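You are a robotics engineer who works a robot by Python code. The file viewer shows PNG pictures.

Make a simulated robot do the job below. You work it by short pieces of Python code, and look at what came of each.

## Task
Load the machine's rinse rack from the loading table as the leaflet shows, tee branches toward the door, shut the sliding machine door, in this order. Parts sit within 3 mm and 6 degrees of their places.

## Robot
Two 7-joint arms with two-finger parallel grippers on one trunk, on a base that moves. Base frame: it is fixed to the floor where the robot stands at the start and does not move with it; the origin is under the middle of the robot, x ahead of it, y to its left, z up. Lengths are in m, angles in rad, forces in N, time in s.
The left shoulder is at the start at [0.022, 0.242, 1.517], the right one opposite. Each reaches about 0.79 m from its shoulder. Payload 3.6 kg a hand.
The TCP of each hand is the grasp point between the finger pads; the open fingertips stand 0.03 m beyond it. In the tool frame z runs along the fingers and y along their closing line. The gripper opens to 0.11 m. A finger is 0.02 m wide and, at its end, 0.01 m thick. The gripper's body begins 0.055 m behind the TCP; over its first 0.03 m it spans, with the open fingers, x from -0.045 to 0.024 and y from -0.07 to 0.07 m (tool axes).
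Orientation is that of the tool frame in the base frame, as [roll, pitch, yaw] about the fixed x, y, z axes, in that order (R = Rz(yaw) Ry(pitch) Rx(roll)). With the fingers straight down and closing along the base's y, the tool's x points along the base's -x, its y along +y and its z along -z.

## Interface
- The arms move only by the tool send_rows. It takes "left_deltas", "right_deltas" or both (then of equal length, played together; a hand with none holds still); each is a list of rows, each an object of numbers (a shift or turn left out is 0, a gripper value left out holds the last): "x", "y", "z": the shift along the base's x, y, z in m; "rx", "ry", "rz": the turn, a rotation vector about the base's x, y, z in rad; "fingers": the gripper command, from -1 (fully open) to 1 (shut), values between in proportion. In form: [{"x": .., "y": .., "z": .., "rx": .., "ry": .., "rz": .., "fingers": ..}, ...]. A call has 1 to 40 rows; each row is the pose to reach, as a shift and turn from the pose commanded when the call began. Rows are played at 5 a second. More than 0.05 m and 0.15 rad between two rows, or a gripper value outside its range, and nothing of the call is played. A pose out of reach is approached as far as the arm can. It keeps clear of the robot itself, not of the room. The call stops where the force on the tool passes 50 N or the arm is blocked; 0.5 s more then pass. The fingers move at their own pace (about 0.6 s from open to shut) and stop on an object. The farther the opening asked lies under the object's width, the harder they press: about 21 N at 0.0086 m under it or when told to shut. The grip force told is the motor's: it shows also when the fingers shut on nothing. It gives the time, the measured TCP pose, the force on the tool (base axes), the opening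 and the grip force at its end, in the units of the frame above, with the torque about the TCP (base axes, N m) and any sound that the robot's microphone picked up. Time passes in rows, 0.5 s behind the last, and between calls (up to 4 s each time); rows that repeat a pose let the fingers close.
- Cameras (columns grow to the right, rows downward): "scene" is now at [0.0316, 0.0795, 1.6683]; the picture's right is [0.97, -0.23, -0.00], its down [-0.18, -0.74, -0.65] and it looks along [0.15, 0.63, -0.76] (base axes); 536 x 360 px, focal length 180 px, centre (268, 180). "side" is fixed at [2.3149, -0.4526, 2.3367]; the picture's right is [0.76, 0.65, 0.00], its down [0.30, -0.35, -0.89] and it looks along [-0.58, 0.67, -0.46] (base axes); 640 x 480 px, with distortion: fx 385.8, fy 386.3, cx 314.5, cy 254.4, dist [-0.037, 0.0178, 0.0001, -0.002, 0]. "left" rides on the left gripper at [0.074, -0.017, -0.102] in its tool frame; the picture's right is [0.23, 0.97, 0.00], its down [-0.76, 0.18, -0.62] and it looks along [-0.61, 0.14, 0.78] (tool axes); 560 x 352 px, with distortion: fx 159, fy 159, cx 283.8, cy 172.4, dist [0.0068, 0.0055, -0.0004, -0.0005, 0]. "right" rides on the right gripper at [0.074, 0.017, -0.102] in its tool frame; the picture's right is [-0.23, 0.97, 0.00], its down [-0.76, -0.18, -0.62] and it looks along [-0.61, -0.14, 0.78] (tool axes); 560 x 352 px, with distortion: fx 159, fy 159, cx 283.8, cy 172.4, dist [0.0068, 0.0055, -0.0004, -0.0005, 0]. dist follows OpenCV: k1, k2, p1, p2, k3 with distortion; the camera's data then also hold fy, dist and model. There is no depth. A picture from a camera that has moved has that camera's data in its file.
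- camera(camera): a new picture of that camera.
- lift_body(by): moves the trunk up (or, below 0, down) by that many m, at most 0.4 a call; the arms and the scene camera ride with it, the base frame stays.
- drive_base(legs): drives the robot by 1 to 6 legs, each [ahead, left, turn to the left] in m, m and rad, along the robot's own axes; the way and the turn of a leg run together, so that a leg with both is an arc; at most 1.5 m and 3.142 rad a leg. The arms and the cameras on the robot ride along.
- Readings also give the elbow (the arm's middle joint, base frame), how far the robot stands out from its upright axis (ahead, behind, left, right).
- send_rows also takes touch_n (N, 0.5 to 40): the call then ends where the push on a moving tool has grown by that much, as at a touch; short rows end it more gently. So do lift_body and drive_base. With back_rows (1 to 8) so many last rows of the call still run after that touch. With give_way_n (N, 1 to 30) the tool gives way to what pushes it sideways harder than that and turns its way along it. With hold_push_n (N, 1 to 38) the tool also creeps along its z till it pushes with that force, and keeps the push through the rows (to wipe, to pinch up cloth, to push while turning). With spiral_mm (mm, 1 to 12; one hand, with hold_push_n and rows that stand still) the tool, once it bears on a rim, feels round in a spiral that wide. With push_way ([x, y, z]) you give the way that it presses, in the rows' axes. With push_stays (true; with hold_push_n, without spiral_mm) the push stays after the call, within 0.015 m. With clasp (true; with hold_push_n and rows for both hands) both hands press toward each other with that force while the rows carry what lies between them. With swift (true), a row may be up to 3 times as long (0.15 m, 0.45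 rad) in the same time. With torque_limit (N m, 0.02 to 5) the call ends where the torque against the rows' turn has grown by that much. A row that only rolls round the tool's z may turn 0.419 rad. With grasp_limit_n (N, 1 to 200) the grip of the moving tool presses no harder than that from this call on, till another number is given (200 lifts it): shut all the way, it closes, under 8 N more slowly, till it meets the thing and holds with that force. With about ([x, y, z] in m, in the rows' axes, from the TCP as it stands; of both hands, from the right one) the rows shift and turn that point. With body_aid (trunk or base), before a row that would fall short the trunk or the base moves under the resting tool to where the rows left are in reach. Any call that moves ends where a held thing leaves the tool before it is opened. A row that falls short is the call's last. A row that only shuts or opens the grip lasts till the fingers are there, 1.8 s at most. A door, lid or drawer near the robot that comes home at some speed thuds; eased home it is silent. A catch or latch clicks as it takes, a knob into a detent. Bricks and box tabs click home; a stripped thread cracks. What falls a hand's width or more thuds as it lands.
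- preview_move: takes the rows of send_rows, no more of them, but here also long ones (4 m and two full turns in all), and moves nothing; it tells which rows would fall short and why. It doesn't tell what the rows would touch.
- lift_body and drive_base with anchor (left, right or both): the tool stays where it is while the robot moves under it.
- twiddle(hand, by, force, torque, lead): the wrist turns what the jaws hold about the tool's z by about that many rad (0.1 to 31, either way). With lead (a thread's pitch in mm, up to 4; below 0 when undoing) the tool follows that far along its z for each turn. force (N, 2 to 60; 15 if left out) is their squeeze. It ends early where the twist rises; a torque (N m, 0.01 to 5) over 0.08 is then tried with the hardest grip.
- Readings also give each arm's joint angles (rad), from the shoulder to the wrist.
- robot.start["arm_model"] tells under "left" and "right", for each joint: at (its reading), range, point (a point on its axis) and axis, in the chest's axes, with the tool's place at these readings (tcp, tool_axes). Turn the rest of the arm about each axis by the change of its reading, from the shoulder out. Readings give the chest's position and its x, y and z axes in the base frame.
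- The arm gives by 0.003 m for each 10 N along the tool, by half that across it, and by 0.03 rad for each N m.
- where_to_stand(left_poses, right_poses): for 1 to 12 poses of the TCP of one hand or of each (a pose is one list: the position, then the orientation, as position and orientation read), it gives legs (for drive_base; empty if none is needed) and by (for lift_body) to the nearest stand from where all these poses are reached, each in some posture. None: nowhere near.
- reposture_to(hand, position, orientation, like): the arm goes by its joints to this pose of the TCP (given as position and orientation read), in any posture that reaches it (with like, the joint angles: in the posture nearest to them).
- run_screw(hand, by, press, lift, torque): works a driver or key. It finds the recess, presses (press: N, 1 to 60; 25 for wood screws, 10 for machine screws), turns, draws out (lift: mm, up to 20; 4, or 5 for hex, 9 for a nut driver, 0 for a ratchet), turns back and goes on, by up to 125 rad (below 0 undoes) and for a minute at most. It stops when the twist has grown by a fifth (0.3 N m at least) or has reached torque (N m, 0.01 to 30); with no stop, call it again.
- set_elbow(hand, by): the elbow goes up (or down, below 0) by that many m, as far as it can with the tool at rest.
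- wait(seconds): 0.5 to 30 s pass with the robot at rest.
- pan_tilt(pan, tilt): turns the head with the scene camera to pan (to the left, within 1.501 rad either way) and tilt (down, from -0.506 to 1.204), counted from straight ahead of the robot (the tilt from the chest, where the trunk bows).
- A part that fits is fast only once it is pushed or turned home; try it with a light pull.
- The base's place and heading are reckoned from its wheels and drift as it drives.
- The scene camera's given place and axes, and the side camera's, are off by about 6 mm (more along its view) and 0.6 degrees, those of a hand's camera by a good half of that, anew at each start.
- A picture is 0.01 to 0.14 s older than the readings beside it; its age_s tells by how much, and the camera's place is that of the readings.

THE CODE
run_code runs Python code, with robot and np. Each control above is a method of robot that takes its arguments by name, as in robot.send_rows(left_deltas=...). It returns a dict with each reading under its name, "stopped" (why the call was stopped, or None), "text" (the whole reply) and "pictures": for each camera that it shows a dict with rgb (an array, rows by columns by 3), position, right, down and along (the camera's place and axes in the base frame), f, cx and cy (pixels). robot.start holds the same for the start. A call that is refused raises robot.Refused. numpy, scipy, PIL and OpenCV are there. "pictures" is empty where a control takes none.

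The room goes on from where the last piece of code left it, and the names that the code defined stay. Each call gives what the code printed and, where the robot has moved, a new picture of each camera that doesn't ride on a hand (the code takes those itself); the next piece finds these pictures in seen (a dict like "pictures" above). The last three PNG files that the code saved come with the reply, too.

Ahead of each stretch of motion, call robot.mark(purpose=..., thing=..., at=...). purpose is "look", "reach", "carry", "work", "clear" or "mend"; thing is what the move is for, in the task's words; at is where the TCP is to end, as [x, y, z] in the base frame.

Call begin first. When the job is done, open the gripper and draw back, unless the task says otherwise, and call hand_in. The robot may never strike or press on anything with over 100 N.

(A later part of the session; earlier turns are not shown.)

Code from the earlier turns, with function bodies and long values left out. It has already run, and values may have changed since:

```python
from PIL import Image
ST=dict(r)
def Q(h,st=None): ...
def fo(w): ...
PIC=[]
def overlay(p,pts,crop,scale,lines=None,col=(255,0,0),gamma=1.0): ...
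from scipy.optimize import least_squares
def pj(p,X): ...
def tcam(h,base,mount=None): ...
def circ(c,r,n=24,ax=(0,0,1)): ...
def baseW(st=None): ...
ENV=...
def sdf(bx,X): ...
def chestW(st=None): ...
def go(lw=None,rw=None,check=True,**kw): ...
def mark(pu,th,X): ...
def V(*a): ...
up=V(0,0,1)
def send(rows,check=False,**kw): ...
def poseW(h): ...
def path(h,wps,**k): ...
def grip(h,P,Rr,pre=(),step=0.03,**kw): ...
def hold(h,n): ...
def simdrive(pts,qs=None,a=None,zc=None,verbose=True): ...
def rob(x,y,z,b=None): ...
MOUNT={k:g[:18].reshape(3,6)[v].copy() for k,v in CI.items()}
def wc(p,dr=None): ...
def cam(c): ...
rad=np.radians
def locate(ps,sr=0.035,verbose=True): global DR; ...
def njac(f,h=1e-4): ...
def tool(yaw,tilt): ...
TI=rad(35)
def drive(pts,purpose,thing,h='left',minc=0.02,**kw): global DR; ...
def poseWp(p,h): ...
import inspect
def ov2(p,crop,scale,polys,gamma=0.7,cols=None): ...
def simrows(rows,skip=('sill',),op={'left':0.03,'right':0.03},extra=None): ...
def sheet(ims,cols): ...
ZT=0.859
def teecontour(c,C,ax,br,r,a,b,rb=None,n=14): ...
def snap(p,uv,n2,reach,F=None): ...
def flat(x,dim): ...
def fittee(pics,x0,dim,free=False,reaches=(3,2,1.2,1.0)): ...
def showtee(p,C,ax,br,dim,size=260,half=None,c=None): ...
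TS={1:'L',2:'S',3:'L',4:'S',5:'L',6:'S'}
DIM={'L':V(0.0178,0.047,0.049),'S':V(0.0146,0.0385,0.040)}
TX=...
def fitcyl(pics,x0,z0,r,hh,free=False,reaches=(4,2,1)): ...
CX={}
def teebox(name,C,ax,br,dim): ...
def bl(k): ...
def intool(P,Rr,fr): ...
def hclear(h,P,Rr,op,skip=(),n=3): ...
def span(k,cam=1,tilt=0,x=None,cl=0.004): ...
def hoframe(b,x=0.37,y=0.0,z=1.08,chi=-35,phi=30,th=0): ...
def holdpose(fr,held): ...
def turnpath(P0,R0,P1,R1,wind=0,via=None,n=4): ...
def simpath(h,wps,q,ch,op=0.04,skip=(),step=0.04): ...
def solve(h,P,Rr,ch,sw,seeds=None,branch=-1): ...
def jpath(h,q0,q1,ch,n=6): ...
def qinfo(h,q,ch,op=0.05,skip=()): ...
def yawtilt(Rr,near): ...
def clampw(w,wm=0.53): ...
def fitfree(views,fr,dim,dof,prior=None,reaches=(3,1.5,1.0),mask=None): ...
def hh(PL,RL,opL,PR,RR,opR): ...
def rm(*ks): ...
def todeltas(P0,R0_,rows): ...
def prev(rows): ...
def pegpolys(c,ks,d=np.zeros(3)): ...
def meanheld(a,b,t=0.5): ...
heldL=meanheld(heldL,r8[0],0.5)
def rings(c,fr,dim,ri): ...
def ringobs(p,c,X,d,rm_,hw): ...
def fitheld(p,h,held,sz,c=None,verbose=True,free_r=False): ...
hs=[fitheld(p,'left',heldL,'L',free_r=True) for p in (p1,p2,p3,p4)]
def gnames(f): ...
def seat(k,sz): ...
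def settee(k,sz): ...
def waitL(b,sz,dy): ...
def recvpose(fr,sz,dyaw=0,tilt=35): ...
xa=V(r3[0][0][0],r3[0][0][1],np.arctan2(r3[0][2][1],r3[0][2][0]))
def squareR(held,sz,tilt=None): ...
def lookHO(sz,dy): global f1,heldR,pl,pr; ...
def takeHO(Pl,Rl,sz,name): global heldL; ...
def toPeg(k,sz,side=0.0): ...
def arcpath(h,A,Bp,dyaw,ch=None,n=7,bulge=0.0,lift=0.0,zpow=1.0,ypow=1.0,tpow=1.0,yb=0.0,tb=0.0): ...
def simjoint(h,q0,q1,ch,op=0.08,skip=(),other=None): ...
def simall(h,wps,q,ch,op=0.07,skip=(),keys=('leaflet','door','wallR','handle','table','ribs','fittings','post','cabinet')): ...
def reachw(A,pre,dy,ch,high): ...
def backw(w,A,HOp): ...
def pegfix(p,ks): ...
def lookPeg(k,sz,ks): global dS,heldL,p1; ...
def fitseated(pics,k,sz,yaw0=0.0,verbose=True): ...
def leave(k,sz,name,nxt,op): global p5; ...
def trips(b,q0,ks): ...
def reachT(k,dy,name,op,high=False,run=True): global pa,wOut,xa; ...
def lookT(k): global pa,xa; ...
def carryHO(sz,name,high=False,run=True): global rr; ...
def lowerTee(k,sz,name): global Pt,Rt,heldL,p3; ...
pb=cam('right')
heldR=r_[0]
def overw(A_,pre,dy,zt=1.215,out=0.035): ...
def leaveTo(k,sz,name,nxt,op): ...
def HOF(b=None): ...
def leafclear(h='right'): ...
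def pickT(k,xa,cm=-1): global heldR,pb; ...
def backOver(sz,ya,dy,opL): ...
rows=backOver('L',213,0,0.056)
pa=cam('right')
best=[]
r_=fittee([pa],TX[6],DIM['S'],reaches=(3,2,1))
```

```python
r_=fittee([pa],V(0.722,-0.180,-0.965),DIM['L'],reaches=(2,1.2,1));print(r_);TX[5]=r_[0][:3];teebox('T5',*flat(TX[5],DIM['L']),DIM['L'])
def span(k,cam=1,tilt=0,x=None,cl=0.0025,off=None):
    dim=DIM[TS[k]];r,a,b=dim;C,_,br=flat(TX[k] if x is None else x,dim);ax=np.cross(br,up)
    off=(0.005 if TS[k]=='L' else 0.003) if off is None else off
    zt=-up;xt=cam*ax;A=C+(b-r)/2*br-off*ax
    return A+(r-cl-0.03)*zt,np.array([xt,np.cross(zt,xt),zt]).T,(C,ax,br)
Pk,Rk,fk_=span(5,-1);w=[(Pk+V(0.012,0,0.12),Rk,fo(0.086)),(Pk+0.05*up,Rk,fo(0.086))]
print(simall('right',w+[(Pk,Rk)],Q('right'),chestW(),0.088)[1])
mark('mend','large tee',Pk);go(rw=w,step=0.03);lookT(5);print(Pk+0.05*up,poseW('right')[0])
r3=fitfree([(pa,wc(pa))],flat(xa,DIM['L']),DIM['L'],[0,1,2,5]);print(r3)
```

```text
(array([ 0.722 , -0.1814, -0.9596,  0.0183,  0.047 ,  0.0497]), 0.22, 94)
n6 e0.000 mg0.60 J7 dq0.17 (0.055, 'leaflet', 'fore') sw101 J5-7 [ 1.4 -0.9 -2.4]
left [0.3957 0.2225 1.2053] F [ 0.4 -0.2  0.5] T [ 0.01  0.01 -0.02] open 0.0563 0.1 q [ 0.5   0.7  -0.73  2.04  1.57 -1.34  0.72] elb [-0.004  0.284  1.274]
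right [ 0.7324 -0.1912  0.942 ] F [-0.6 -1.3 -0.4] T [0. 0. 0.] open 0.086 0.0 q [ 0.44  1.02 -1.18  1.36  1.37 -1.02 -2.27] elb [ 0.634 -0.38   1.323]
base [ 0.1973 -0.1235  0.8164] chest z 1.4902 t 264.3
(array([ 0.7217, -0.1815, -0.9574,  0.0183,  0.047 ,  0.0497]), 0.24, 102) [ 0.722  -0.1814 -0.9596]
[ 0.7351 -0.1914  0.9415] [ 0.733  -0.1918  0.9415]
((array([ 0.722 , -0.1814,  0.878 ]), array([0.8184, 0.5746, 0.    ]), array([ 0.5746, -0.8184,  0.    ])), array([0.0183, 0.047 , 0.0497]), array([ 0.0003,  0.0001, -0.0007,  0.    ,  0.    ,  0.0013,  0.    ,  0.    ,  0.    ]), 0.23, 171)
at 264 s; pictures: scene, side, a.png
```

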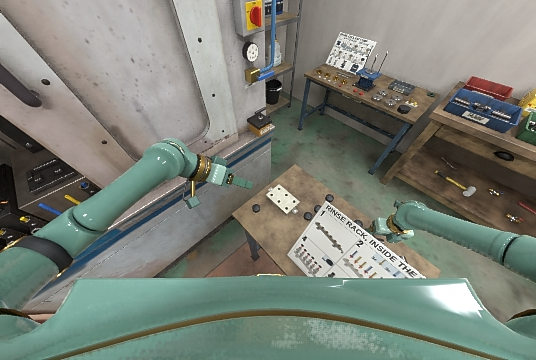

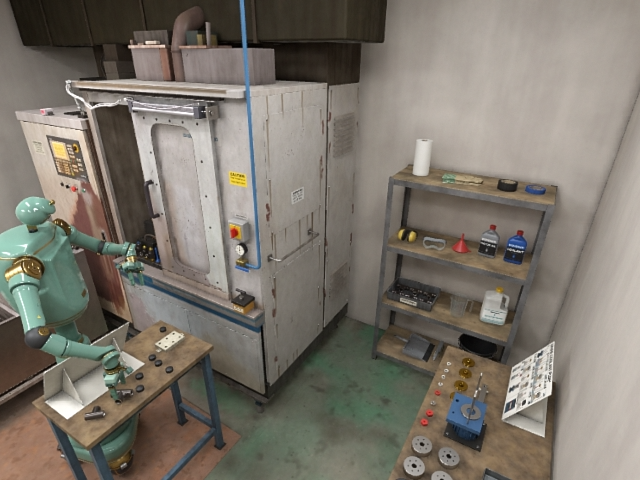

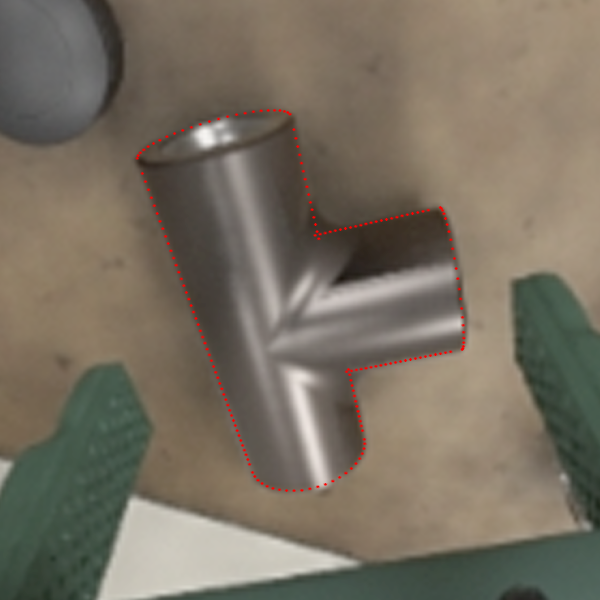

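```python
def pickT(k,xa,cm=-1,lift=0.03):
    global pb,heldR
    P,Rr,f0=span(k,cm,x=xa);pre=[(P+0.075*up,Rr)] if poseW('right')[0][2]>P[2]+0.1 else []
    grip('right',P,Rr,pre=pre+[(P+0.03*up,Rr)],step=0.022)
    pb=cam('right');h0=intool(*poseWp(pb,'right'),f0);ct=tcam('right',pb,MOUNT['right']);print(P)
    r_=fitfree([(pb,ct)],h0,DIM[TS[k]],[0,1,5]);heldR=r_[0];print(h0,r_[2:]);rm('T%d'%k,'T%db'%k);ims=[showtee(pb,*heldR,DIM[TS[k]],size=500,half=90,c=ct)]
    if lift:
        P,Rr=poseW('right');go(rw=[(P+lift*up,Rr)],step=0.012,check=False);pc=cam('right');ims.append(showtee(pc,*heldR,DIM[TS[k]],size=500,half=90,c=ct))
    Image.fromarray(sheet(ims,2)).save('a.png')
pickT(5,xa)
```

```text
left [0.3958 0.2224 1.2053] F [-0.8 -0.2  1.2] T [-0.01  0.04  0.03] open 0.0563 0.2 q [ 0.5   0.7  -0.73  2.04  1.57 -1.34  0.72] elb [-0.004  0.284  1.274]
right [ 0.7364 -0.1907  0.8897] F [-0.5 -0.5 -0.2] T [-0.01  0.01 -0.01] open 0.0684 21.7 q [ 0.43  0.87 -1.18  1.1   1.38 -0.92 -2.43] elb [ 0.62  -0.353  1.29 ]
base [ 0.1973 -0.1235  0.8164] chest z 1.4902 t 266.4
[ 0.7348 -0.1915  0.8915]
(array([-0.0067, -0.016 ,  0.0124]), array([-1.   ,  0.002,  0.003]), array([ 0.002 ,  1.    , -0.0006])) (array([-0.0012,  0.0001,  0.    ,  0.    ,  0.    ,  0.003 ,  0.    ,  0.    ,  0.    ]), 0.22, 109)
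left [0.3961 0.2224 1.2052] F [-0.6  0.1  1.2] T [ 0.01 -0.01  0.01] open 0.0563 0.0 q [ 0.5   0.7  -0.73  2.04  1.57 -1.34  0.72] elb [-0.004  0.284  1.274]
right [ 0.7354 -0.1924  0.9198] F [ 0.5 -0.3 -4.9] T [-0.   -0.07 -0.02] open 0.0684 20.8 q [ 0.43  0.96 -1.18  1.26  1.37 -0.99 -2.33] elb [ 0.629 -0.368  1.308]
base [ 0.1973 -0.1235  0.8164] chest z 1.4901 t 267.7
at 268 s; pictures: scene, side, a.png
```

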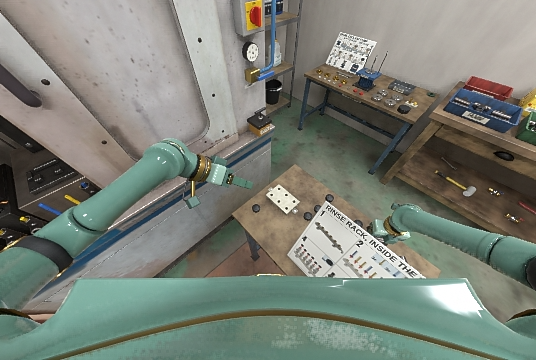

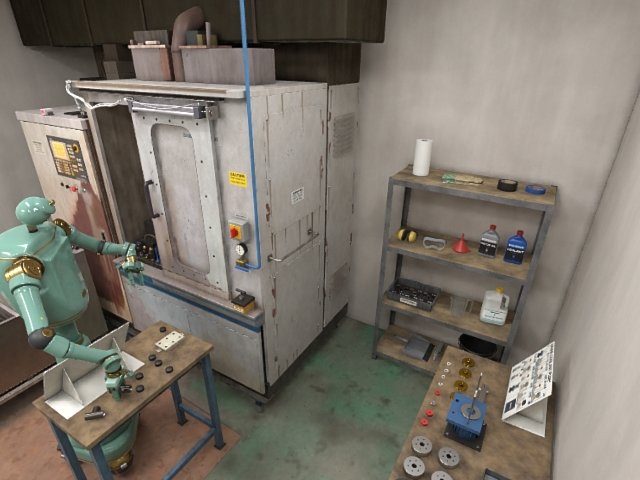

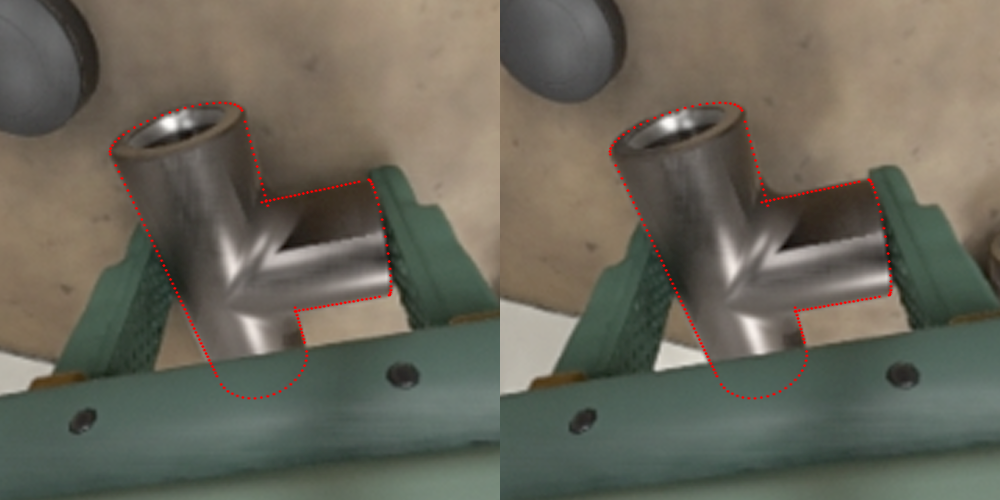

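```python
def backOver(sz,ya,dy,opL,lift=0.03,step=0.032):
    P,Rr=poseW('right');Ph,Rh=holdpose(HOF(),squareR(heldR,sz));A_=(Ph-0.03*Rh[:,2],Rh)
    w=overw(A_,(P+lift*up,Rr),ya-np.degrees(baseW()[2])-50,zt=1.235);w=[w[-1]]+backw(w,A_,(Ph,Rh))
    print(simall('right',w,Q('right'),chestW(),0.07)[1]);rr=path('right',w,astep=0.13,step=step);rows={'right':rr}
    if opL: rl=path('left',[waitL(baseW(),sz,dy)+(fo(opL),)],step=0.03);rows['left']=hold('left',max(0,len(rr)-len(rl)-8))+rl
    simrows(rows,op={'left':0.056,'right':0.07},skip=('table',));t=prev(rows);print(t)
    hR=squareR(heldR,sz);r,a,b=DIM[sz];X=np.array([hR[0]+s*a*hR[1] for s in (-1,0,1)]+[hR[0]+b*hR[2]]);print('tee-leaflet',round(min((sdf(ENV['leaflet'],P_+X@R_.T)-r).min() for P_,R_,f in rr),3))
    return rows if t.startswith('every') else None
rows=backOver('L',213,0,0.056)
mark('carry','large tee',rows['right'][-1][0]);send(rows);print(leafclear())
if not ST['stopped']: Pl,Rl=lookHO('L',0)
```

```text
n22 e0.000 mg0.36 J4 dq0.32 (0.041, 'leaflet', 'upper') sw39 J5-7 [ 0.5 -1.1  0.7]
pair 0.039 [(0.041, 'leaflet', 'right', 'upper', 25), (0.047, 'C6', 'right', 'hand', 0), (0.062, 'T6', 'right', 'hand', 0), (0.08, 'T6b', 'right', 'hand', 0), (0.083, 'C5', 'right', 'hand', 0)]
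every row is in reach
tee-leaflet 0.057
left [0.3901 0.2202 1.2726] F [-0.1  0.2 -0.3] T [0.02 0.01 0.  ] open 0.0563 0.0 q [ 0.65  0.76 -0.74  2.15  1.71 -1.44  0.9 ] elb [0.003 0.313 1.308]
right [0.4242 0.1637 1.1916] F [-0.7  0.3 -4.7] T [-0.06  0.02 -0.01] open 0.0684 21.3 q [ 0.36  0.43 -1.02  2.12  0.5  -1.05  0.66] elb [ 0.547 -0.26   1.213]
base [ 0.1973 -0.1235  0.8164] chest z 1.4885 t 273.5
{'upper': 0.04, 'fore': 0.043, 'wrist': 0.154, 'hand': 0.136}
in right (array([-0.0009,  0.    ,  0.0009,  0.    , -0.0123,  0.    ,  0.    ,  0.    ,  0.    ]), 0.24, 123)
left sees (array([0.002 , 0.0023, 0.0012, 0.    , 0.    , 0.    , 0.    , 0.    , 0.    ]), 0.24, 104)
[0.4248 0.1994 1.2312] [(0.021, 'f2', 'g2')] []
at 274 s; pictures: scene, side, a.png
```

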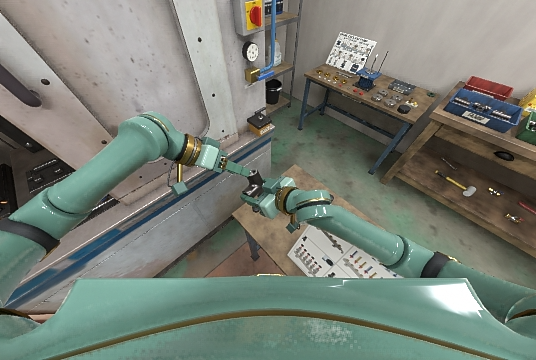

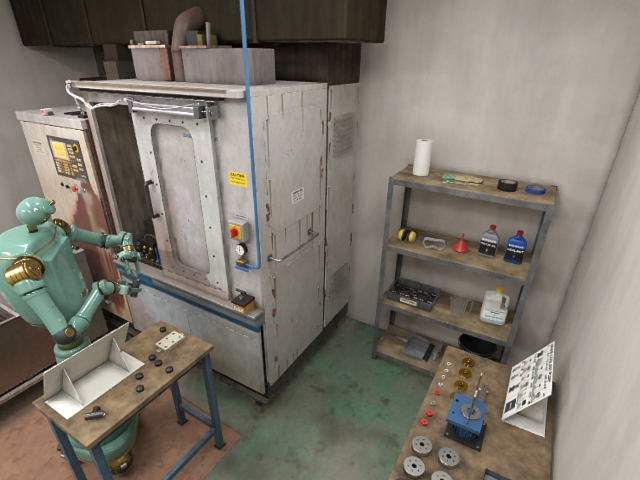

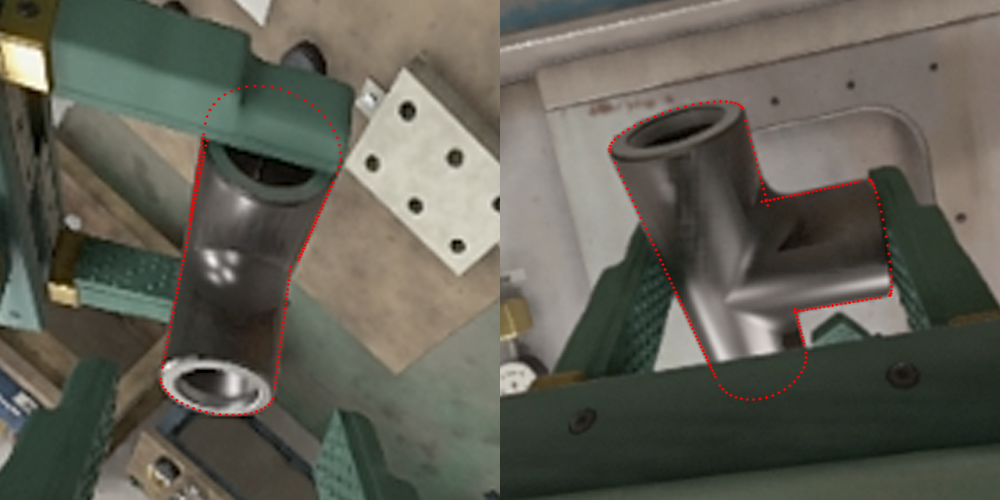

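```python
takeHO(Pl,Rl,'L','large tee');b=baseW()
cL=(rob(0.385,0.17,1.17),tool(b[2]+rad(12),TI));rl=hold('left',3)+path('left',[cL],step=0.03)
P,Rr=poseW('right');A=(P-0.055*Rr[:,2],Rr);teebox('T6',*flat(TX[6],DIM['S']),DIM['S']);Pk,Rk,fk_=span(6,-1)
w6=overw(A,(Pk+0.065*up,Rk),45-97,out=0.05);print(simall('right',[A]+w6+[(Pk,Rk)],Q('right'),chestW(),0.076)[1],hclear('right',Pk,Rk,0.074,skip=('table',)))
rr=[(P,Rr,fo(0.088))]+path('right',[x+((fo(0.074),) if i>2 else ()) for i,x in enumerate([A]+w6[:4])],astep=0.14)
rows={'left':rl,'right':rr};qq=simrows(rows,op={'left':0.039,'right':0.088},skip=());t=prev(rows);print(t,np.round(qq['right'],2))
```

```text
left [0.4238 0.1982 1.2313] F [0.4 1.8 1.3] T [ 0.07 -0.01  0.09] open 0.0372 21.2 q [ 0.61  0.61 -0.8   2.06  1.55 -1.42  0.88] elb [0.032 0.289 1.278]
right [0.4241 0.1635 1.1932] F [-0.1 -1.7 -5.5] T [-0.13  0.   -0.06] open 0.0684 21.1 q [ 0.36  0.43 -1.02  2.12  0.5  -1.05  0.66] elb [ 0.544 -0.261  1.219]
base [ 0.1973 -0.1235  0.8164] chest z 1.4897 t 275.2
(array([0.0172, 0.0003, 0.0437]), array([-0.5717,  0.0018, -0.8205]), array([ 0.8205, -0.0019, -0.5717]))
n24 e0.000 mg0.08 J4 dq0.17 (0.026, 'leaflet', 'hand') sw115 J5-7 [ 1.4 -0.8  0.3] [(0.009, 'T6', 'f2'), (0.009, 'T6b', 'f1'), (0.036, 'ribs', 'cam')]
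pair 0.023 [(0.041, 'leaflet', 'right', 'upper', 0), (0.14, 'ribs', 'right', 'hand', 19), (0.141, 'T6', 'right', 'hand', 19), (0.141, 'T6b', 'right', 'hand', 19), (0.172, 'table', 'right', 'hand', 19)]
every row is in reach [ 0.02  1.53 -0.8   1.66  1.68 -0.93  0.44]
at 275 s; pictures: scene, side
```

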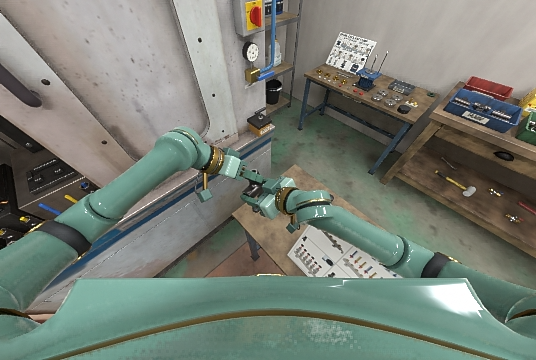

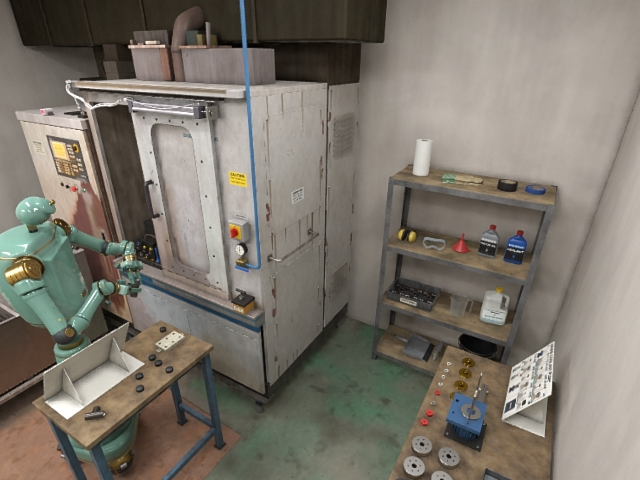

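```python
mark('reach','small tee',Pk);send(rows);print(leafclear())
if not ST['stopped']:
    lookT(6);Pk,Rk,fk_=span(6,-1,x=xa);print(simall('right',[(Pk+V(0.015,0,0.075),Rk),(Pk+0.03*up,Rk),(Pk,Rk)],Q('right'),chestW(),0.074)[1],hclear('right',Pk+V(0.015,0,0.075),Rk,0.074),hclear('right',Pk+0.03*up,Rk,0.074))
    p_=cam('left');fitheld(p_,'left',heldL,'L')
    Image.fromarray(overlay(wc(pa),None,(0,0,560,352),2,lines=bl('leaflet')+bl('ribs'))).save('b.png')
```

```text
left [0.3368 0.2726 1.171 ] F [ 0.6 -0.4  0.7] T [-0.02  0.01  0.01] open 0.0372 20.5 q [ 0.44  0.6  -0.93  2.23  0.9  -2.17  1.99] elb [0.012 0.261 1.249]
right [ 0.7678 -0.3179  1.0601] F [-0.1  0.2 -0.4] T [-0.01 -0.03  0.  ] open 0.0735 0.0 q [ 0.03  1.52 -0.81  1.65  1.66 -0.92  0.44] elb [ 0.632 -0.471  1.452]
base [ 0.1973 -0.1235  0.8164] chest z 1.4897 t 280.5
{'upper': 0.272, 'fore': 0.169, 'wrist': 0.134, 'hand': 0.069}
(array([ 0.7286, -0.3256,  2.3667,  0.0153,  0.038 ,  0.0413]), 0.07, 106) [ 0.7282 -0.3262  2.3555]
n6 e0.000 mg0.86 J4 dq0.13 (0.037, 'ribs', 'hand') sw115 J5-7 [ 1.4 -0.8  0.3] [(0.04, 'leaflet', 'cam'), (0.047, 'T6b', 'f1'), (0.051, 'T6', 'f2')] [(0.009, 'T6', 'f2'), (0.009, 'T6b', 'f1'), (0.033, 'table', 'f1')]
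held [ 0.017  -0.0003  0.0468] tilt 30.2 yaw 0.1 lean 0.015 rm 0.0153 ring 16 0.0044 res 0.23
at 280 s; pictures: scene, side, a.png, b.png
```

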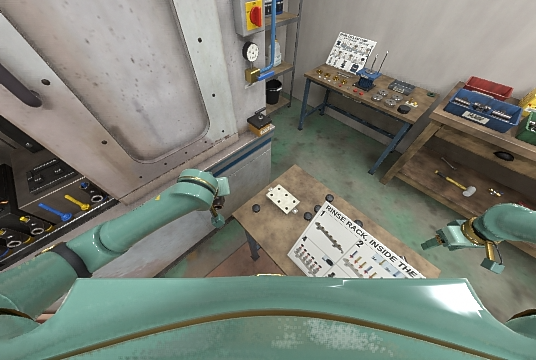

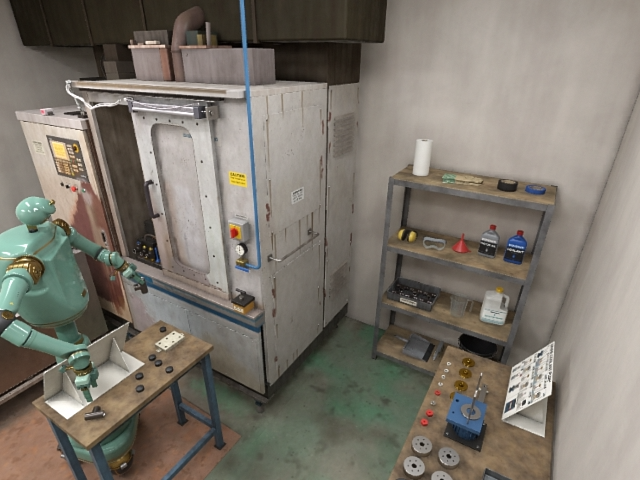

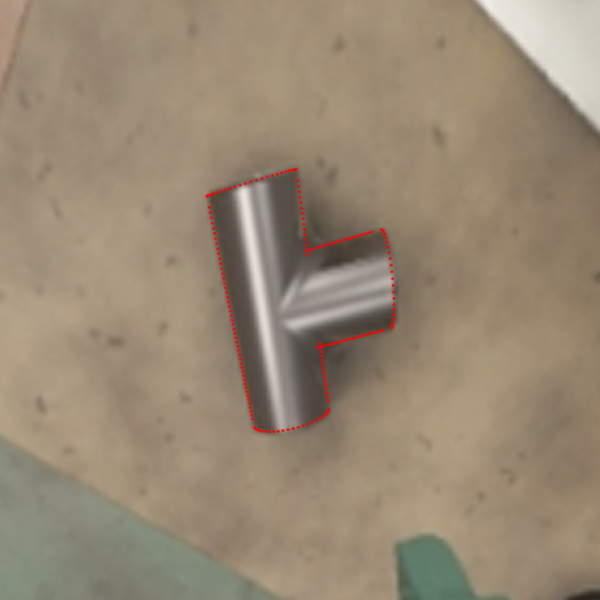

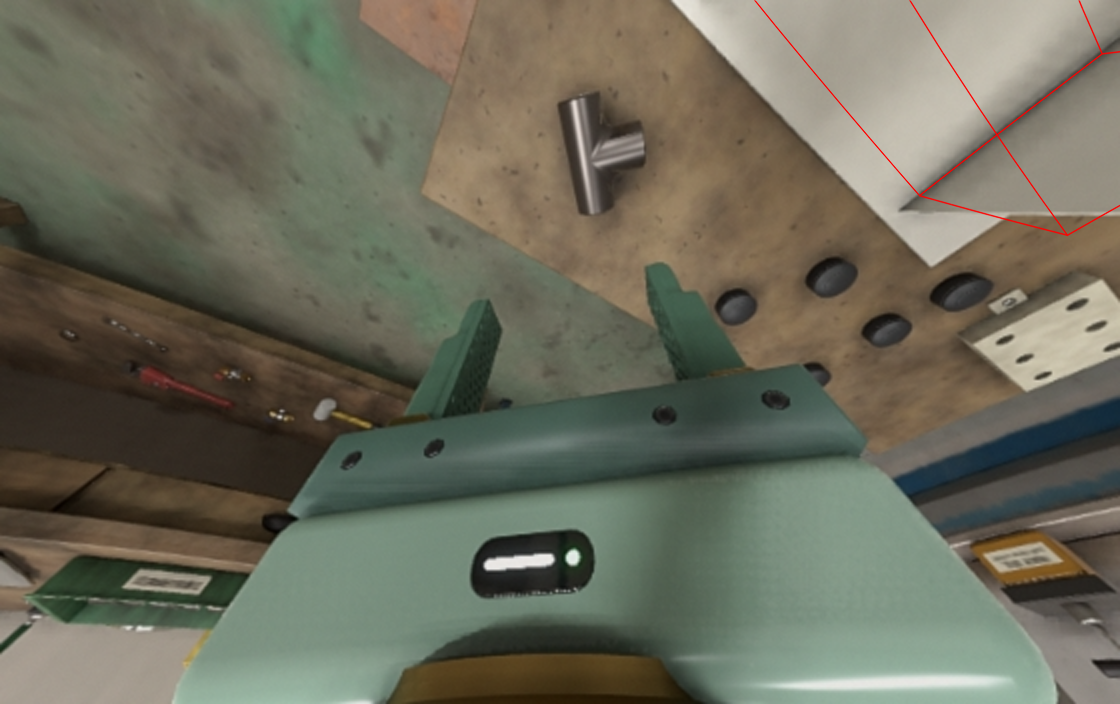

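```python
ctl=tcam('left',p_,MOUNT['left'])
Image.fromarray(sheet([ov2(ctl,(225,40,365,195),4,rings(ctl,heldL,DIM['L'],0.0133),gamma=0.7),overlay(ctl,None,(225,40,365,195),4,gamma=0.7)],2)).save('a.png')
```

```text
at 280 s; pictures: a.png
```

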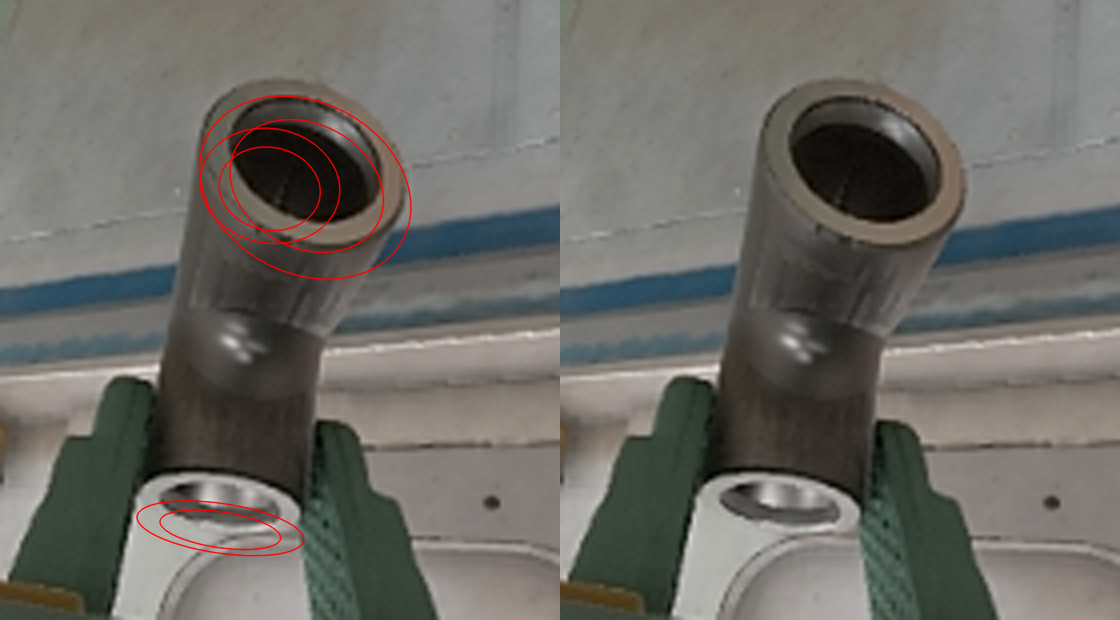

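```python
def mkheld(x,z,tilt,yaw=0):
    t=rad(tilt);ax=V(-np.sin(t),0,-np.cos(t));e=V(np.cos(t),0,-np.sin(t));return V(x,0,z),ax,np.cos(rad(yaw))*e+np.sin(rad(yaw))*V(0,1,0)
# hand-picked ring centres: mouth and top end
def fit2(p,um,ut,sz):
    c=tcam('left',p,MOUNT['left']);r,a,b=DIM[sz]
    def f(x):
        C,ax,br=mkheld(*x);return np.r_[pj(c,C+b*br)[0][0]-um,pj(c,C+a*ax)[0][0]-ut,(x[2]-30)/30]
    s_=least_squares(f,[0.017,0.046,30,0],x_scale=[.001,.001,1,1]);print(s_.x,s_.fun);return mkheld(*s_.x)
h2=fit2(p_,V(225+304/4-0.4,40+161/4-0.4),V(225+220/4-0.4,40+502/4-0.4),'L')
r_=fitfree([(p_,ctl)],h2,DIM['L'],[0,1,5],prior=[.003]*3+[.1]*3+[.005]*3,reaches=(1.5,1));print(r_)
h3=r_[0];print('top end',h3[0]+0.047*h3[1],'tilt',np.degrees(np.arctan2(-h3[1][0],-h3[1][2])))
pH=[p for p in PIC if p['name']=='left'][-2];
Image.fromarray(sheet([ov2(ctl,(225,40,365,195),4,rings(ctl,h3,DIM['L'],0.0133),gamma=0.7),ov2(tcam('left',pH,MOUNT['left']),(225,40,365,195),4,rings(ctl,heldL,DIM['L'],0.0133),gamma=0.7)],2)).save('a.png')
```

```text
[ 0.018   0.0524 32.9422 -0.1187] [-0.0072  0.026   0.1714 -0.0034  0.0981]
((array([ 0.0197, -0.    ,  0.0517]), array([-0.592 ,  0.0001, -0.8059]), array([ 0.8059, -0.0021, -0.592 ])), array([0.0183, 0.047 , 0.0497]), array([-0.0004,  0.0018,  0.    ,  0.    ,  0.    , -0.0586,  0.    ,  0.    ,  0.    ]), 0.26, 110)
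top end [-0.0081  0.      0.0139] tilt 36.29854471170479
at 280 s; pictures: a.png
```

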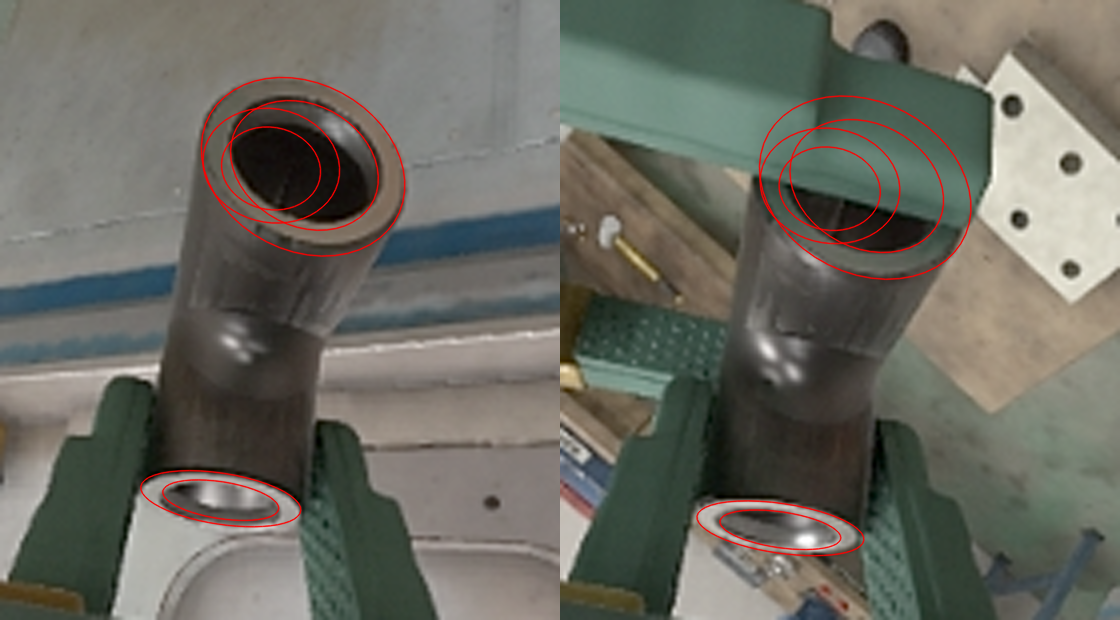

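```python
def fitedges(p,held,sz,ri,ro,reaches=(3,2,1.2,1.0),h='left'):
    """ring edges (inner and outer) plus outline, pads fix y"""
    c=tcam(h,p,MOUNT[h]);dim=DIM[sz];x=V(held[0][0],held[0][2],np.degrees(np.arctan2(-held[1][0],-held[1][2])),np.degrees(np.arcsin(held[2][1])),0.0)
    fm=lambda x:(lambda t:(t[0]+V(0,x[4],0),t[1],t[2]))(mkheld(*x[:4]))
    for reach in reaches:
        C,ax,br=fm(x);M=np.array([ax,br,np.cross(ax,br)]);X,N=teecontour(c,C,ax,br,*dim,n=16);L=(X-C)@M.T;k=(L[:,1]<dim[2]-0.002)&(L[:,0]<dim[1]-0.002);X,N=X[k],N[k];w_=[np.ones(len(X))]
        for O,d in ((C+dim[2]*br,br),(C+dim[1]*ax,ax)):
            for r_ in (ri,ro): e=circ(O,1,33,d)[:-1]-O;X=np.vstack([X,O+r_*e]);N=np.vstack([N,e]);w_.append(np.full(32,1.5 if d is br else 1.0))
        uv=pj(c,X)[0];n2=pj(c,X+0.0005*N)[0]-uv;n2/=np.linalg.norm(n2,axis=1)[:,None];q,ok=snap(p,uv,n2,reach);L=((X-C)@M.T)[ok];q,n2,w_=q[ok],n2[ok],np.concatenate(w_)[ok]
        def f(x):
            C,ax,br=fm(x);M=np.array([ax,br,np.cross(ax,br)]);return np.r_[w_*((pj(c,C+L@M)[0]-q)*n2).sum(1),x[4]/0.0003]
        s_=least_squares(f,x,jac=njac(f),loss='cauchy',f_scale=0.5,x_scale=V(.001,.001,1,1,.001));x=s_.x
    print(np.round(x,4),round(s_.cost,1),len(q));return fm(x)
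hs=[fitedges(p_,fit2(p_,V(300.6,79.85),V(279.6,165.1),'L') if t is None else (lambda t_:mkheld(-0.008+0.047*np.sin(rad(t_)),0.0125+0.047*np.cos(rad(t_)),t_))(t),'L',0.0135,0.0177,reaches=(1.5,1.2,1,1)) for t in (None,22,25,28,31)]
Image.fromarray(sheet([ov2(ctl,(225,40,365,195),4,rings(ctl,h_,DIM['L'],0.0135)[:4],gamma=0.7) for h_ in hs[:3]],3)).save('a.png')
```

```text
[ 0.018   0.0524 32.9422 -0.1187] [-0.0072  0.026   0.1714 -0.0034  0.0981]
Traceback (most recent call last):
  File "code174", line 14, in <module>
    hs=[fitedges(p_,fit2(p_,V(300.6,79.85),V(279.6,165.1),'L') if t is None else (lambda t_:mkheld(-0.008+0.047*np.sin(rad(t_)),0.0125+0.047*np.cos(rad(t_)),t_))(t),'L',0.0135,0.0177,reaches=(1.5,1.2,1,1)) for t in (None,22,25,28,31)]
        ~~~~~~~~^^^^^^^^^^^^^^^^^^^^^^^^^^^^^^^^^^^^^^^^^^^^^^^^^^^^^^^^^^^^^^^^^^^^^^^^^^^^^^^^^^^^^^^^^^^^^^^^^^^^^^^^^^^^^^^^^^^^^^^^^^^^^^^^^^^^^^^^^^^^^^^^^^^^^^^^^^^^^^^^^^^^^^^^^^^^^^^^^^^^^^^^^^^^^
  File "code174", line 9, in fitedges
    uv=pj(c,X)[0];n2=pj(c,X+0.0005*N)[0]-uv;n2/=np.linalg.norm(n2,axis=1)[:,None];q,ok=snap(p,uv,n2,reach);L=((X-C)@M.T)[ok];q,n2,w_=q[ok],n2[ok],np.concatenate(w_)[ok]
                                                                                                                                                  ~~~~~~~~~~~~~~~~~~^^^^
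IndexError: boolean index did not match indexed array along axis 0; size of axis is 210 but size of corresponding boolean axis is 214
at 280 s; pictures: none, as the robot has not moved
```

```python
exec(inspect.getsource(fitedges).replace('np.full(32,','np.full(len(e),'))
hs=[fitedges(p_,mkheld(-0.008+0.047*np.sin(rad(t_)),0.0125+0.047*np.cos(rad(t_)),t_),'L',0.0135,0.0177,reaches=(2,1.5,1.2,1,1)) for t_ in (22,26,30,34)]
Image.fromarray(sheet([ov2(ctl,(225,40,365,195),4,rings(ctl,h_,DIM['L'],0.0135)[:4],gamma=0.7) for h_ in (hs[0],hs[2],hs[3])],3)).save('a.png')
```

```text
[ 0.0106  0.0519 23.0025  0.418  -0.0007] 11.4 153
[ 0.0148  0.0482 27.0789  1.2987 -0.0011] 10.8 168
[ 0.0193  0.0488 33.3725  0.3173 -0.0005] 10.0 193
[ 0.0193  0.0489 33.3738  0.2522 -0.0005] 10.0 192
at 280 s; pictures: a.png
```

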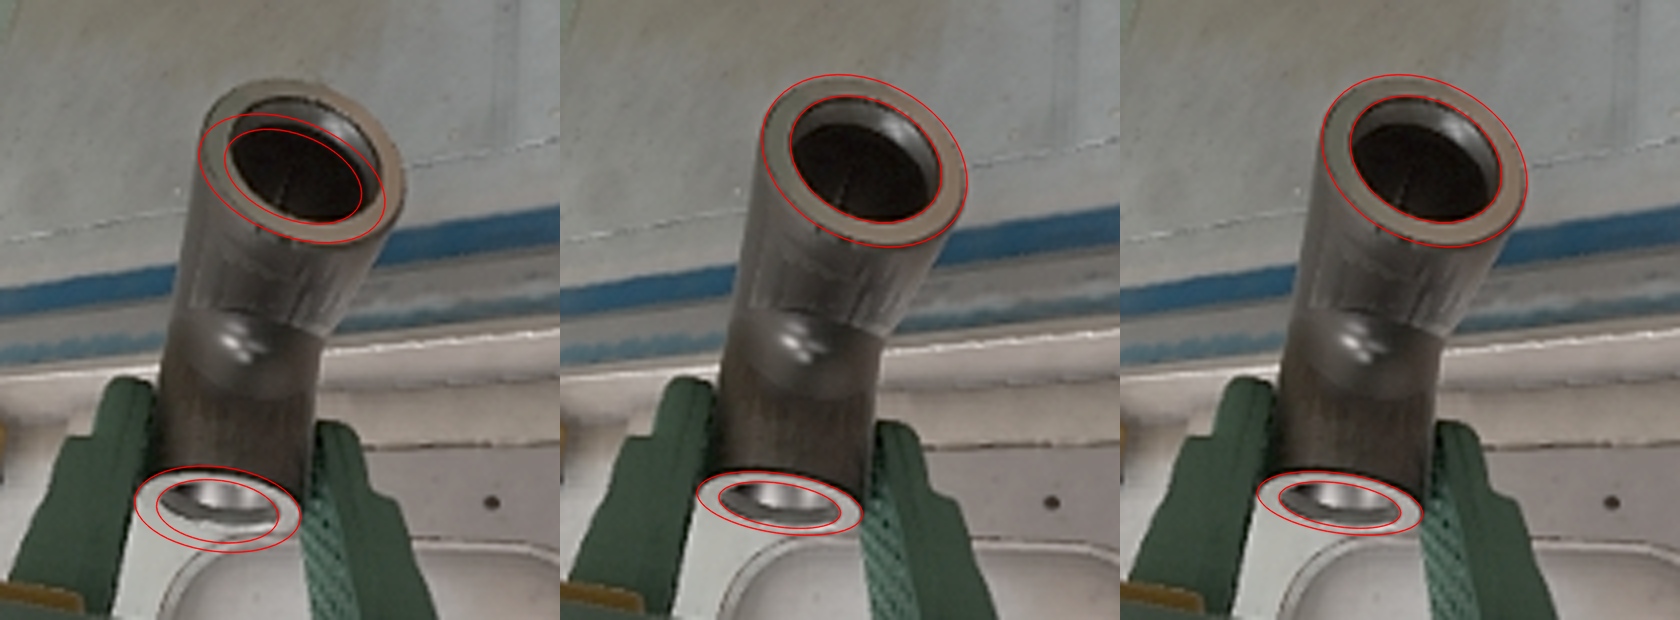

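```python
heldL=hs[2]
def pickT(k,xa,cm=-1,lift=0.03,pre=None):
    global pb,heldR
    P,Rr,f0=span(k,cm,x=xa)
    grip('right',P,Rr,pre=[(P+d,Rr) for d in pre or []]+[(P+0.03*up,Rr)],step=0.026)
    pb=cam('right');h0=intool(*poseWp(pb,'right'),f0);ct=tcam('right',pb,MOUNT['right']);print(P)
    r_=fitfree([(pb,ct)],h0,DIM[TS[k]],[0,1,5]);heldR=r_[0];print(h0,r_[2:]);rm('T%d'%k,'T%db'%k)
    return showtee(pb,*heldR,DIM[TS[k]],size=620,half=90,c=ct)
im=pickT(6,xa,pre=[V(0.015,0,0.075)]);print(leafclear())
p_=cam('left');h_=fitedges(p_,heldL,'L',0.0135,0.0177)
Image.fromarray(sheet([im,ov2(tcam('left',p_,MOUNT['left']),(225,40,365,195),4,rings(ctl,heldL,DIM['L'],0.0135)[:4],gamma=0.7)],2)).save('a.png')
```

```text
left [0.3364 0.2724 1.1714] F [-0.4  0.6 -0.2] T [0.01 0.01 0.01] open 0.0372 20.9 q [ 0.44  0.6  -0.93  2.23  0.9  -2.17  1.99] elb [0.012 0.261 1.249]
right [ 0.7176 -0.3178  0.8905] F [-0.9 -0.5  1.4] T [ 0.08 -0.14  0.02] open 0.0576 20.4 q [ 0.03  1.05 -0.88  1.22  1.38 -0.77  0.32] elb [ 0.596 -0.435  1.312]
base [ 0.1973 -0.1235  0.8164] chest z 1.4897 t 283.4
[ 0.7173 -0.3186  0.8915]
(array([-0.0022, -0.0134,  0.0162]), array([-1.    ,  0.0049, -0.003 ]), array([0.0049, 1.    , 0.0016])) (array([ 0.0007, -0.0001,  0.    ,  0.    ,  0.    ,  0.0032,  0.    ,  0.    ,  0.    ]), 0.23, 124)
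{'upper': 0.128, 'fore': 0.04, 'wrist': 0.072, 'hand': 0.065}
[ 0.0193  0.0487 33.2839  0.3277 -0.0005] 9.3 188
at 283 s; pictures: scene, side, a.png
```

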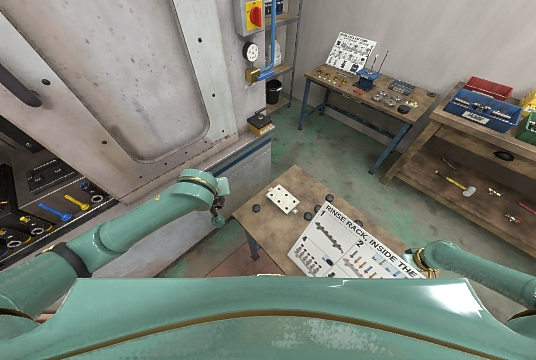

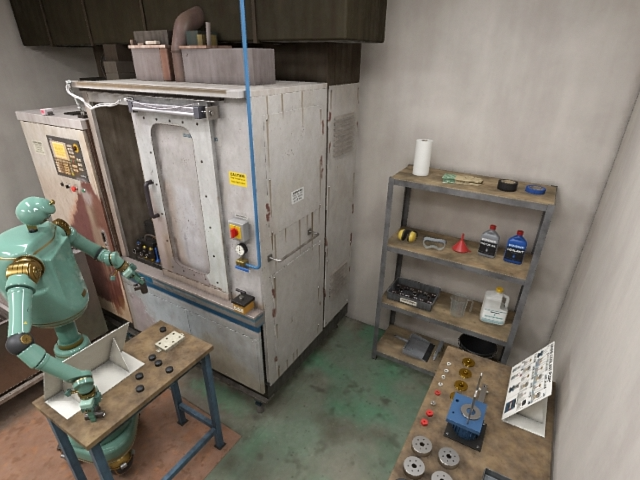

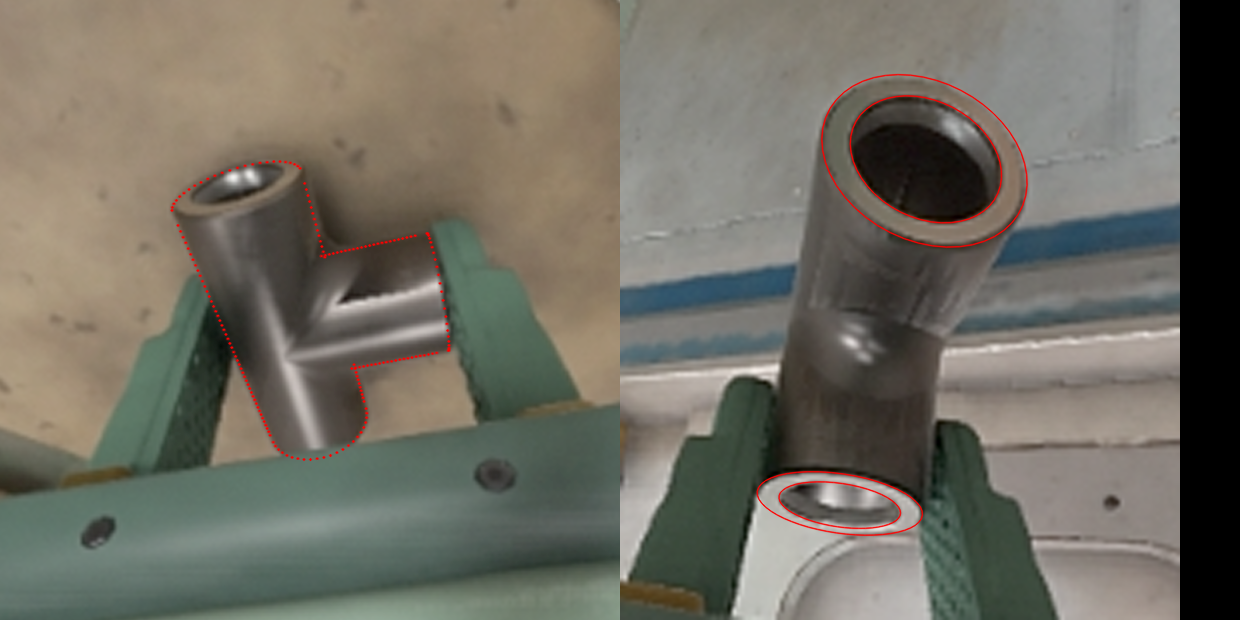

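```python
P,Rr=poseW('right');Ph,Rh=holdpose(HOF(),squareR(heldR,'S'));Pw_=Ph-0.03*Rh[:,2];A_=(Ph-0.05*Rh[:,2],Rh)
w=overw(A_,(P+V(0.015,0,0.075),Rr),45-97,zt=1.235,out=0.04);w=[(P+0.03*up,Rr),w[-1]]+backw(w,A_,(Pw_,Rh))
print(simall('right',w,Q('right'),chestW(),0.058)[1]);rr=path('right',w,astep=0.13,step=0.033);rr=[(P+0.006*up,Rr,None)]+rr
rows={'right':rr};qq=simrows(rows,op={'left':0.038,'right':0.058},skip=('table',));t=prev(rows);print(t,hh(*poseW('left'),0.038,Pw_,Rh,0.058))
hR=squareR(heldR,'S');X=np.array([hR[0]+s*0.038*hR[1] for s in (-1,0,1)]+[hR[0]+0.041*hR[2]]);print('tee-leaflet',round(min((sdf(ENV['leaflet'],P_+X@R_.T)-0.015).min() for P_,R_,f in rr),3))
for g in [(0.02,0.08,82),(0.04,0.09,80),(0.0,0.1,86)]: print(g,simdrive([V(g[0],g[1],rad(g[2]))],{'left':Q('left'),'right':qq['right']},verbose=False)[:3])
```

```text
n23 e0.000 mg0.06 J4 dq0.22 (0.042, 'leaflet', 'hand') sw33 J5-7 [ 0.6 -1.2  0.6]
pair 0.047 [(0.04, 'leaflet', 'right', 'hand', 3), (0.04, 'ribs', 'right', 'hand', 0), (0.053, 'leg3', 'right', 'hand', 0), (0.151, 'C6', 'right', 'hand', 0), (0.197, 'C5', 'right', 'hand', 0)]
every row is in reach [(0.046, 'body', 'f1'), (0.061, 'body', 'g1'), (0.088, 'cam', 'body')]
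tee-leaflet 0.049
(0.02, 0.08, 82) [(0.043, 'leaflet', 'right', 'upper', (0.2, -0.12, 0.82)), (0.069, 'table', 'body', 'column', (0.2, -0.12, 0.82)), (0.105, 'leg1', 'body', 'base', (0.2, -0.12, 0.82))]
(0.04, 0.09, 80) [(0.043, 'leaflet', 'right', 'upper', (0.2, -0.12, 0.82)), (0.069, 'table', 'body', 'column', (0.2, -0.12, 0.82)), (0.105, 'leg1', 'body', 'base', (0.2, -0.12, 0.82))]
(0.0, 0.1, 86) [(0.043, 'leaflet', 'right', 'upper', (0.2, -0.12, 0.82)), (0.069, 'table', 'body', 'column', (0.2, -0.12, 0.82)), (0.105, 'leg1', 'body', 'base', (0.2, -0.12, 0.82))]
at 283 s; pictures: scene, side
```

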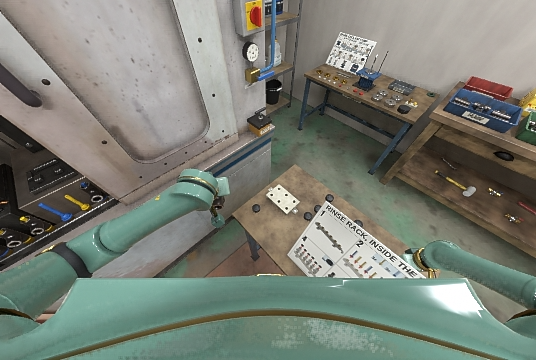

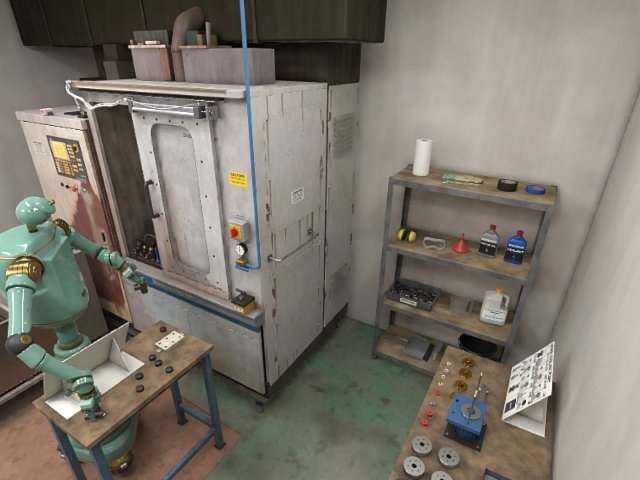

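```python
mark('carry','small tee',Pw_);send(rows);print(leafclear())
if not ST['stopped']:
    drive([V(0.02,0.085,rad(82))],'carry','large tee',h='left',minc=0.03)
    ps=[cam('left'),cam('right'),cam('scene')];locate(ps)
    h_=fitedges(ps[0],heldL,'L',0.0135,0.0177)
    try: print(pegfix(ps[2],(4,5)),pegfix(ps[1],(4,5)))
    except Exception as e: print(e)
    Image.fromarray(ov2(wc(ps[2]),(100,110,340,260),5,pegpolys(wc(ps[2]),(4,5)))).save('a.png')
    Image.fromarray(sheet([ov2(wc(p),(100,0,500,250),2,pegpolys(wc(p),(4,5))) for p in ps[:2]],2)).save('b.png')
```

```text
left [0.3368 0.2726 1.1713] F [-0.2  0.5  0.8] T [-0.03  0.04  0.03] open 0.0372 21.4 q [ 0.44  0.59 -0.92  2.23  0.9  -2.17  1.98] elb [0.012 0.256 1.249]
right [0.4295 0.133  1.2107] F [ 0.4 -0.3 -3.2] T [-0.04  0.03  0.02] open 0.0576 21.3 q [ 0.28  0.48 -0.94  2.26  0.55 -1.14  0.64] elb [ 0.54  -0.287  1.214]
base [ 0.1973 -0.1235  0.8164] chest z 1.4899 t 289.8
{'upper': 0.041, 'fore': 0.044, 'wrist': 0.163, 'hand': 0.143}
   (0.042, 'leaflet', 'right', 'upper', (0.2, -0.12, 0.82)) (0.069, 'table', 'body', 'column', (0.2, -0.12, 0.82))
left [-0.0938  0.491   1.1722] F [ 0.7  0.2 -0.1] T [0.01 0.03 0.04] open 0.0372 20.8 q [ 0.44  0.59 -0.92  2.23  0.9  -2.18  1.98] elb [-0.353  0.292  1.251]
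right [0.0613 0.4281 1.2109] F [-1.  -0.4 -3.2] T [-0.05 -0.01  0.  ] open 0.0576 20.7 q [ 0.28  0.48 -0.94  2.26  0.55 -1.14  0.64] elb [0.397 0.148 1.215]
base [0.0207 0.0851 1.4297] chest z 1.4901 t 292.0
fix: base [0.0228 0.078  1.4355] shift [ 0.002  -0.007   0.0058] inl 7 / 9 med 0.2 {'lmach': 1, 'sdoor': 6}
[ 0.0193  0.048  33.0126 -0.4549  0.    ] 8.8 183
(array([-0.0019,  0.0004,  0.    ]), 0.24, 60) (array([-0.0047,  0.0014,  0.    ]), 0.25, 60)
at 292 s; pictures: scene, side, a.png, b.png
```

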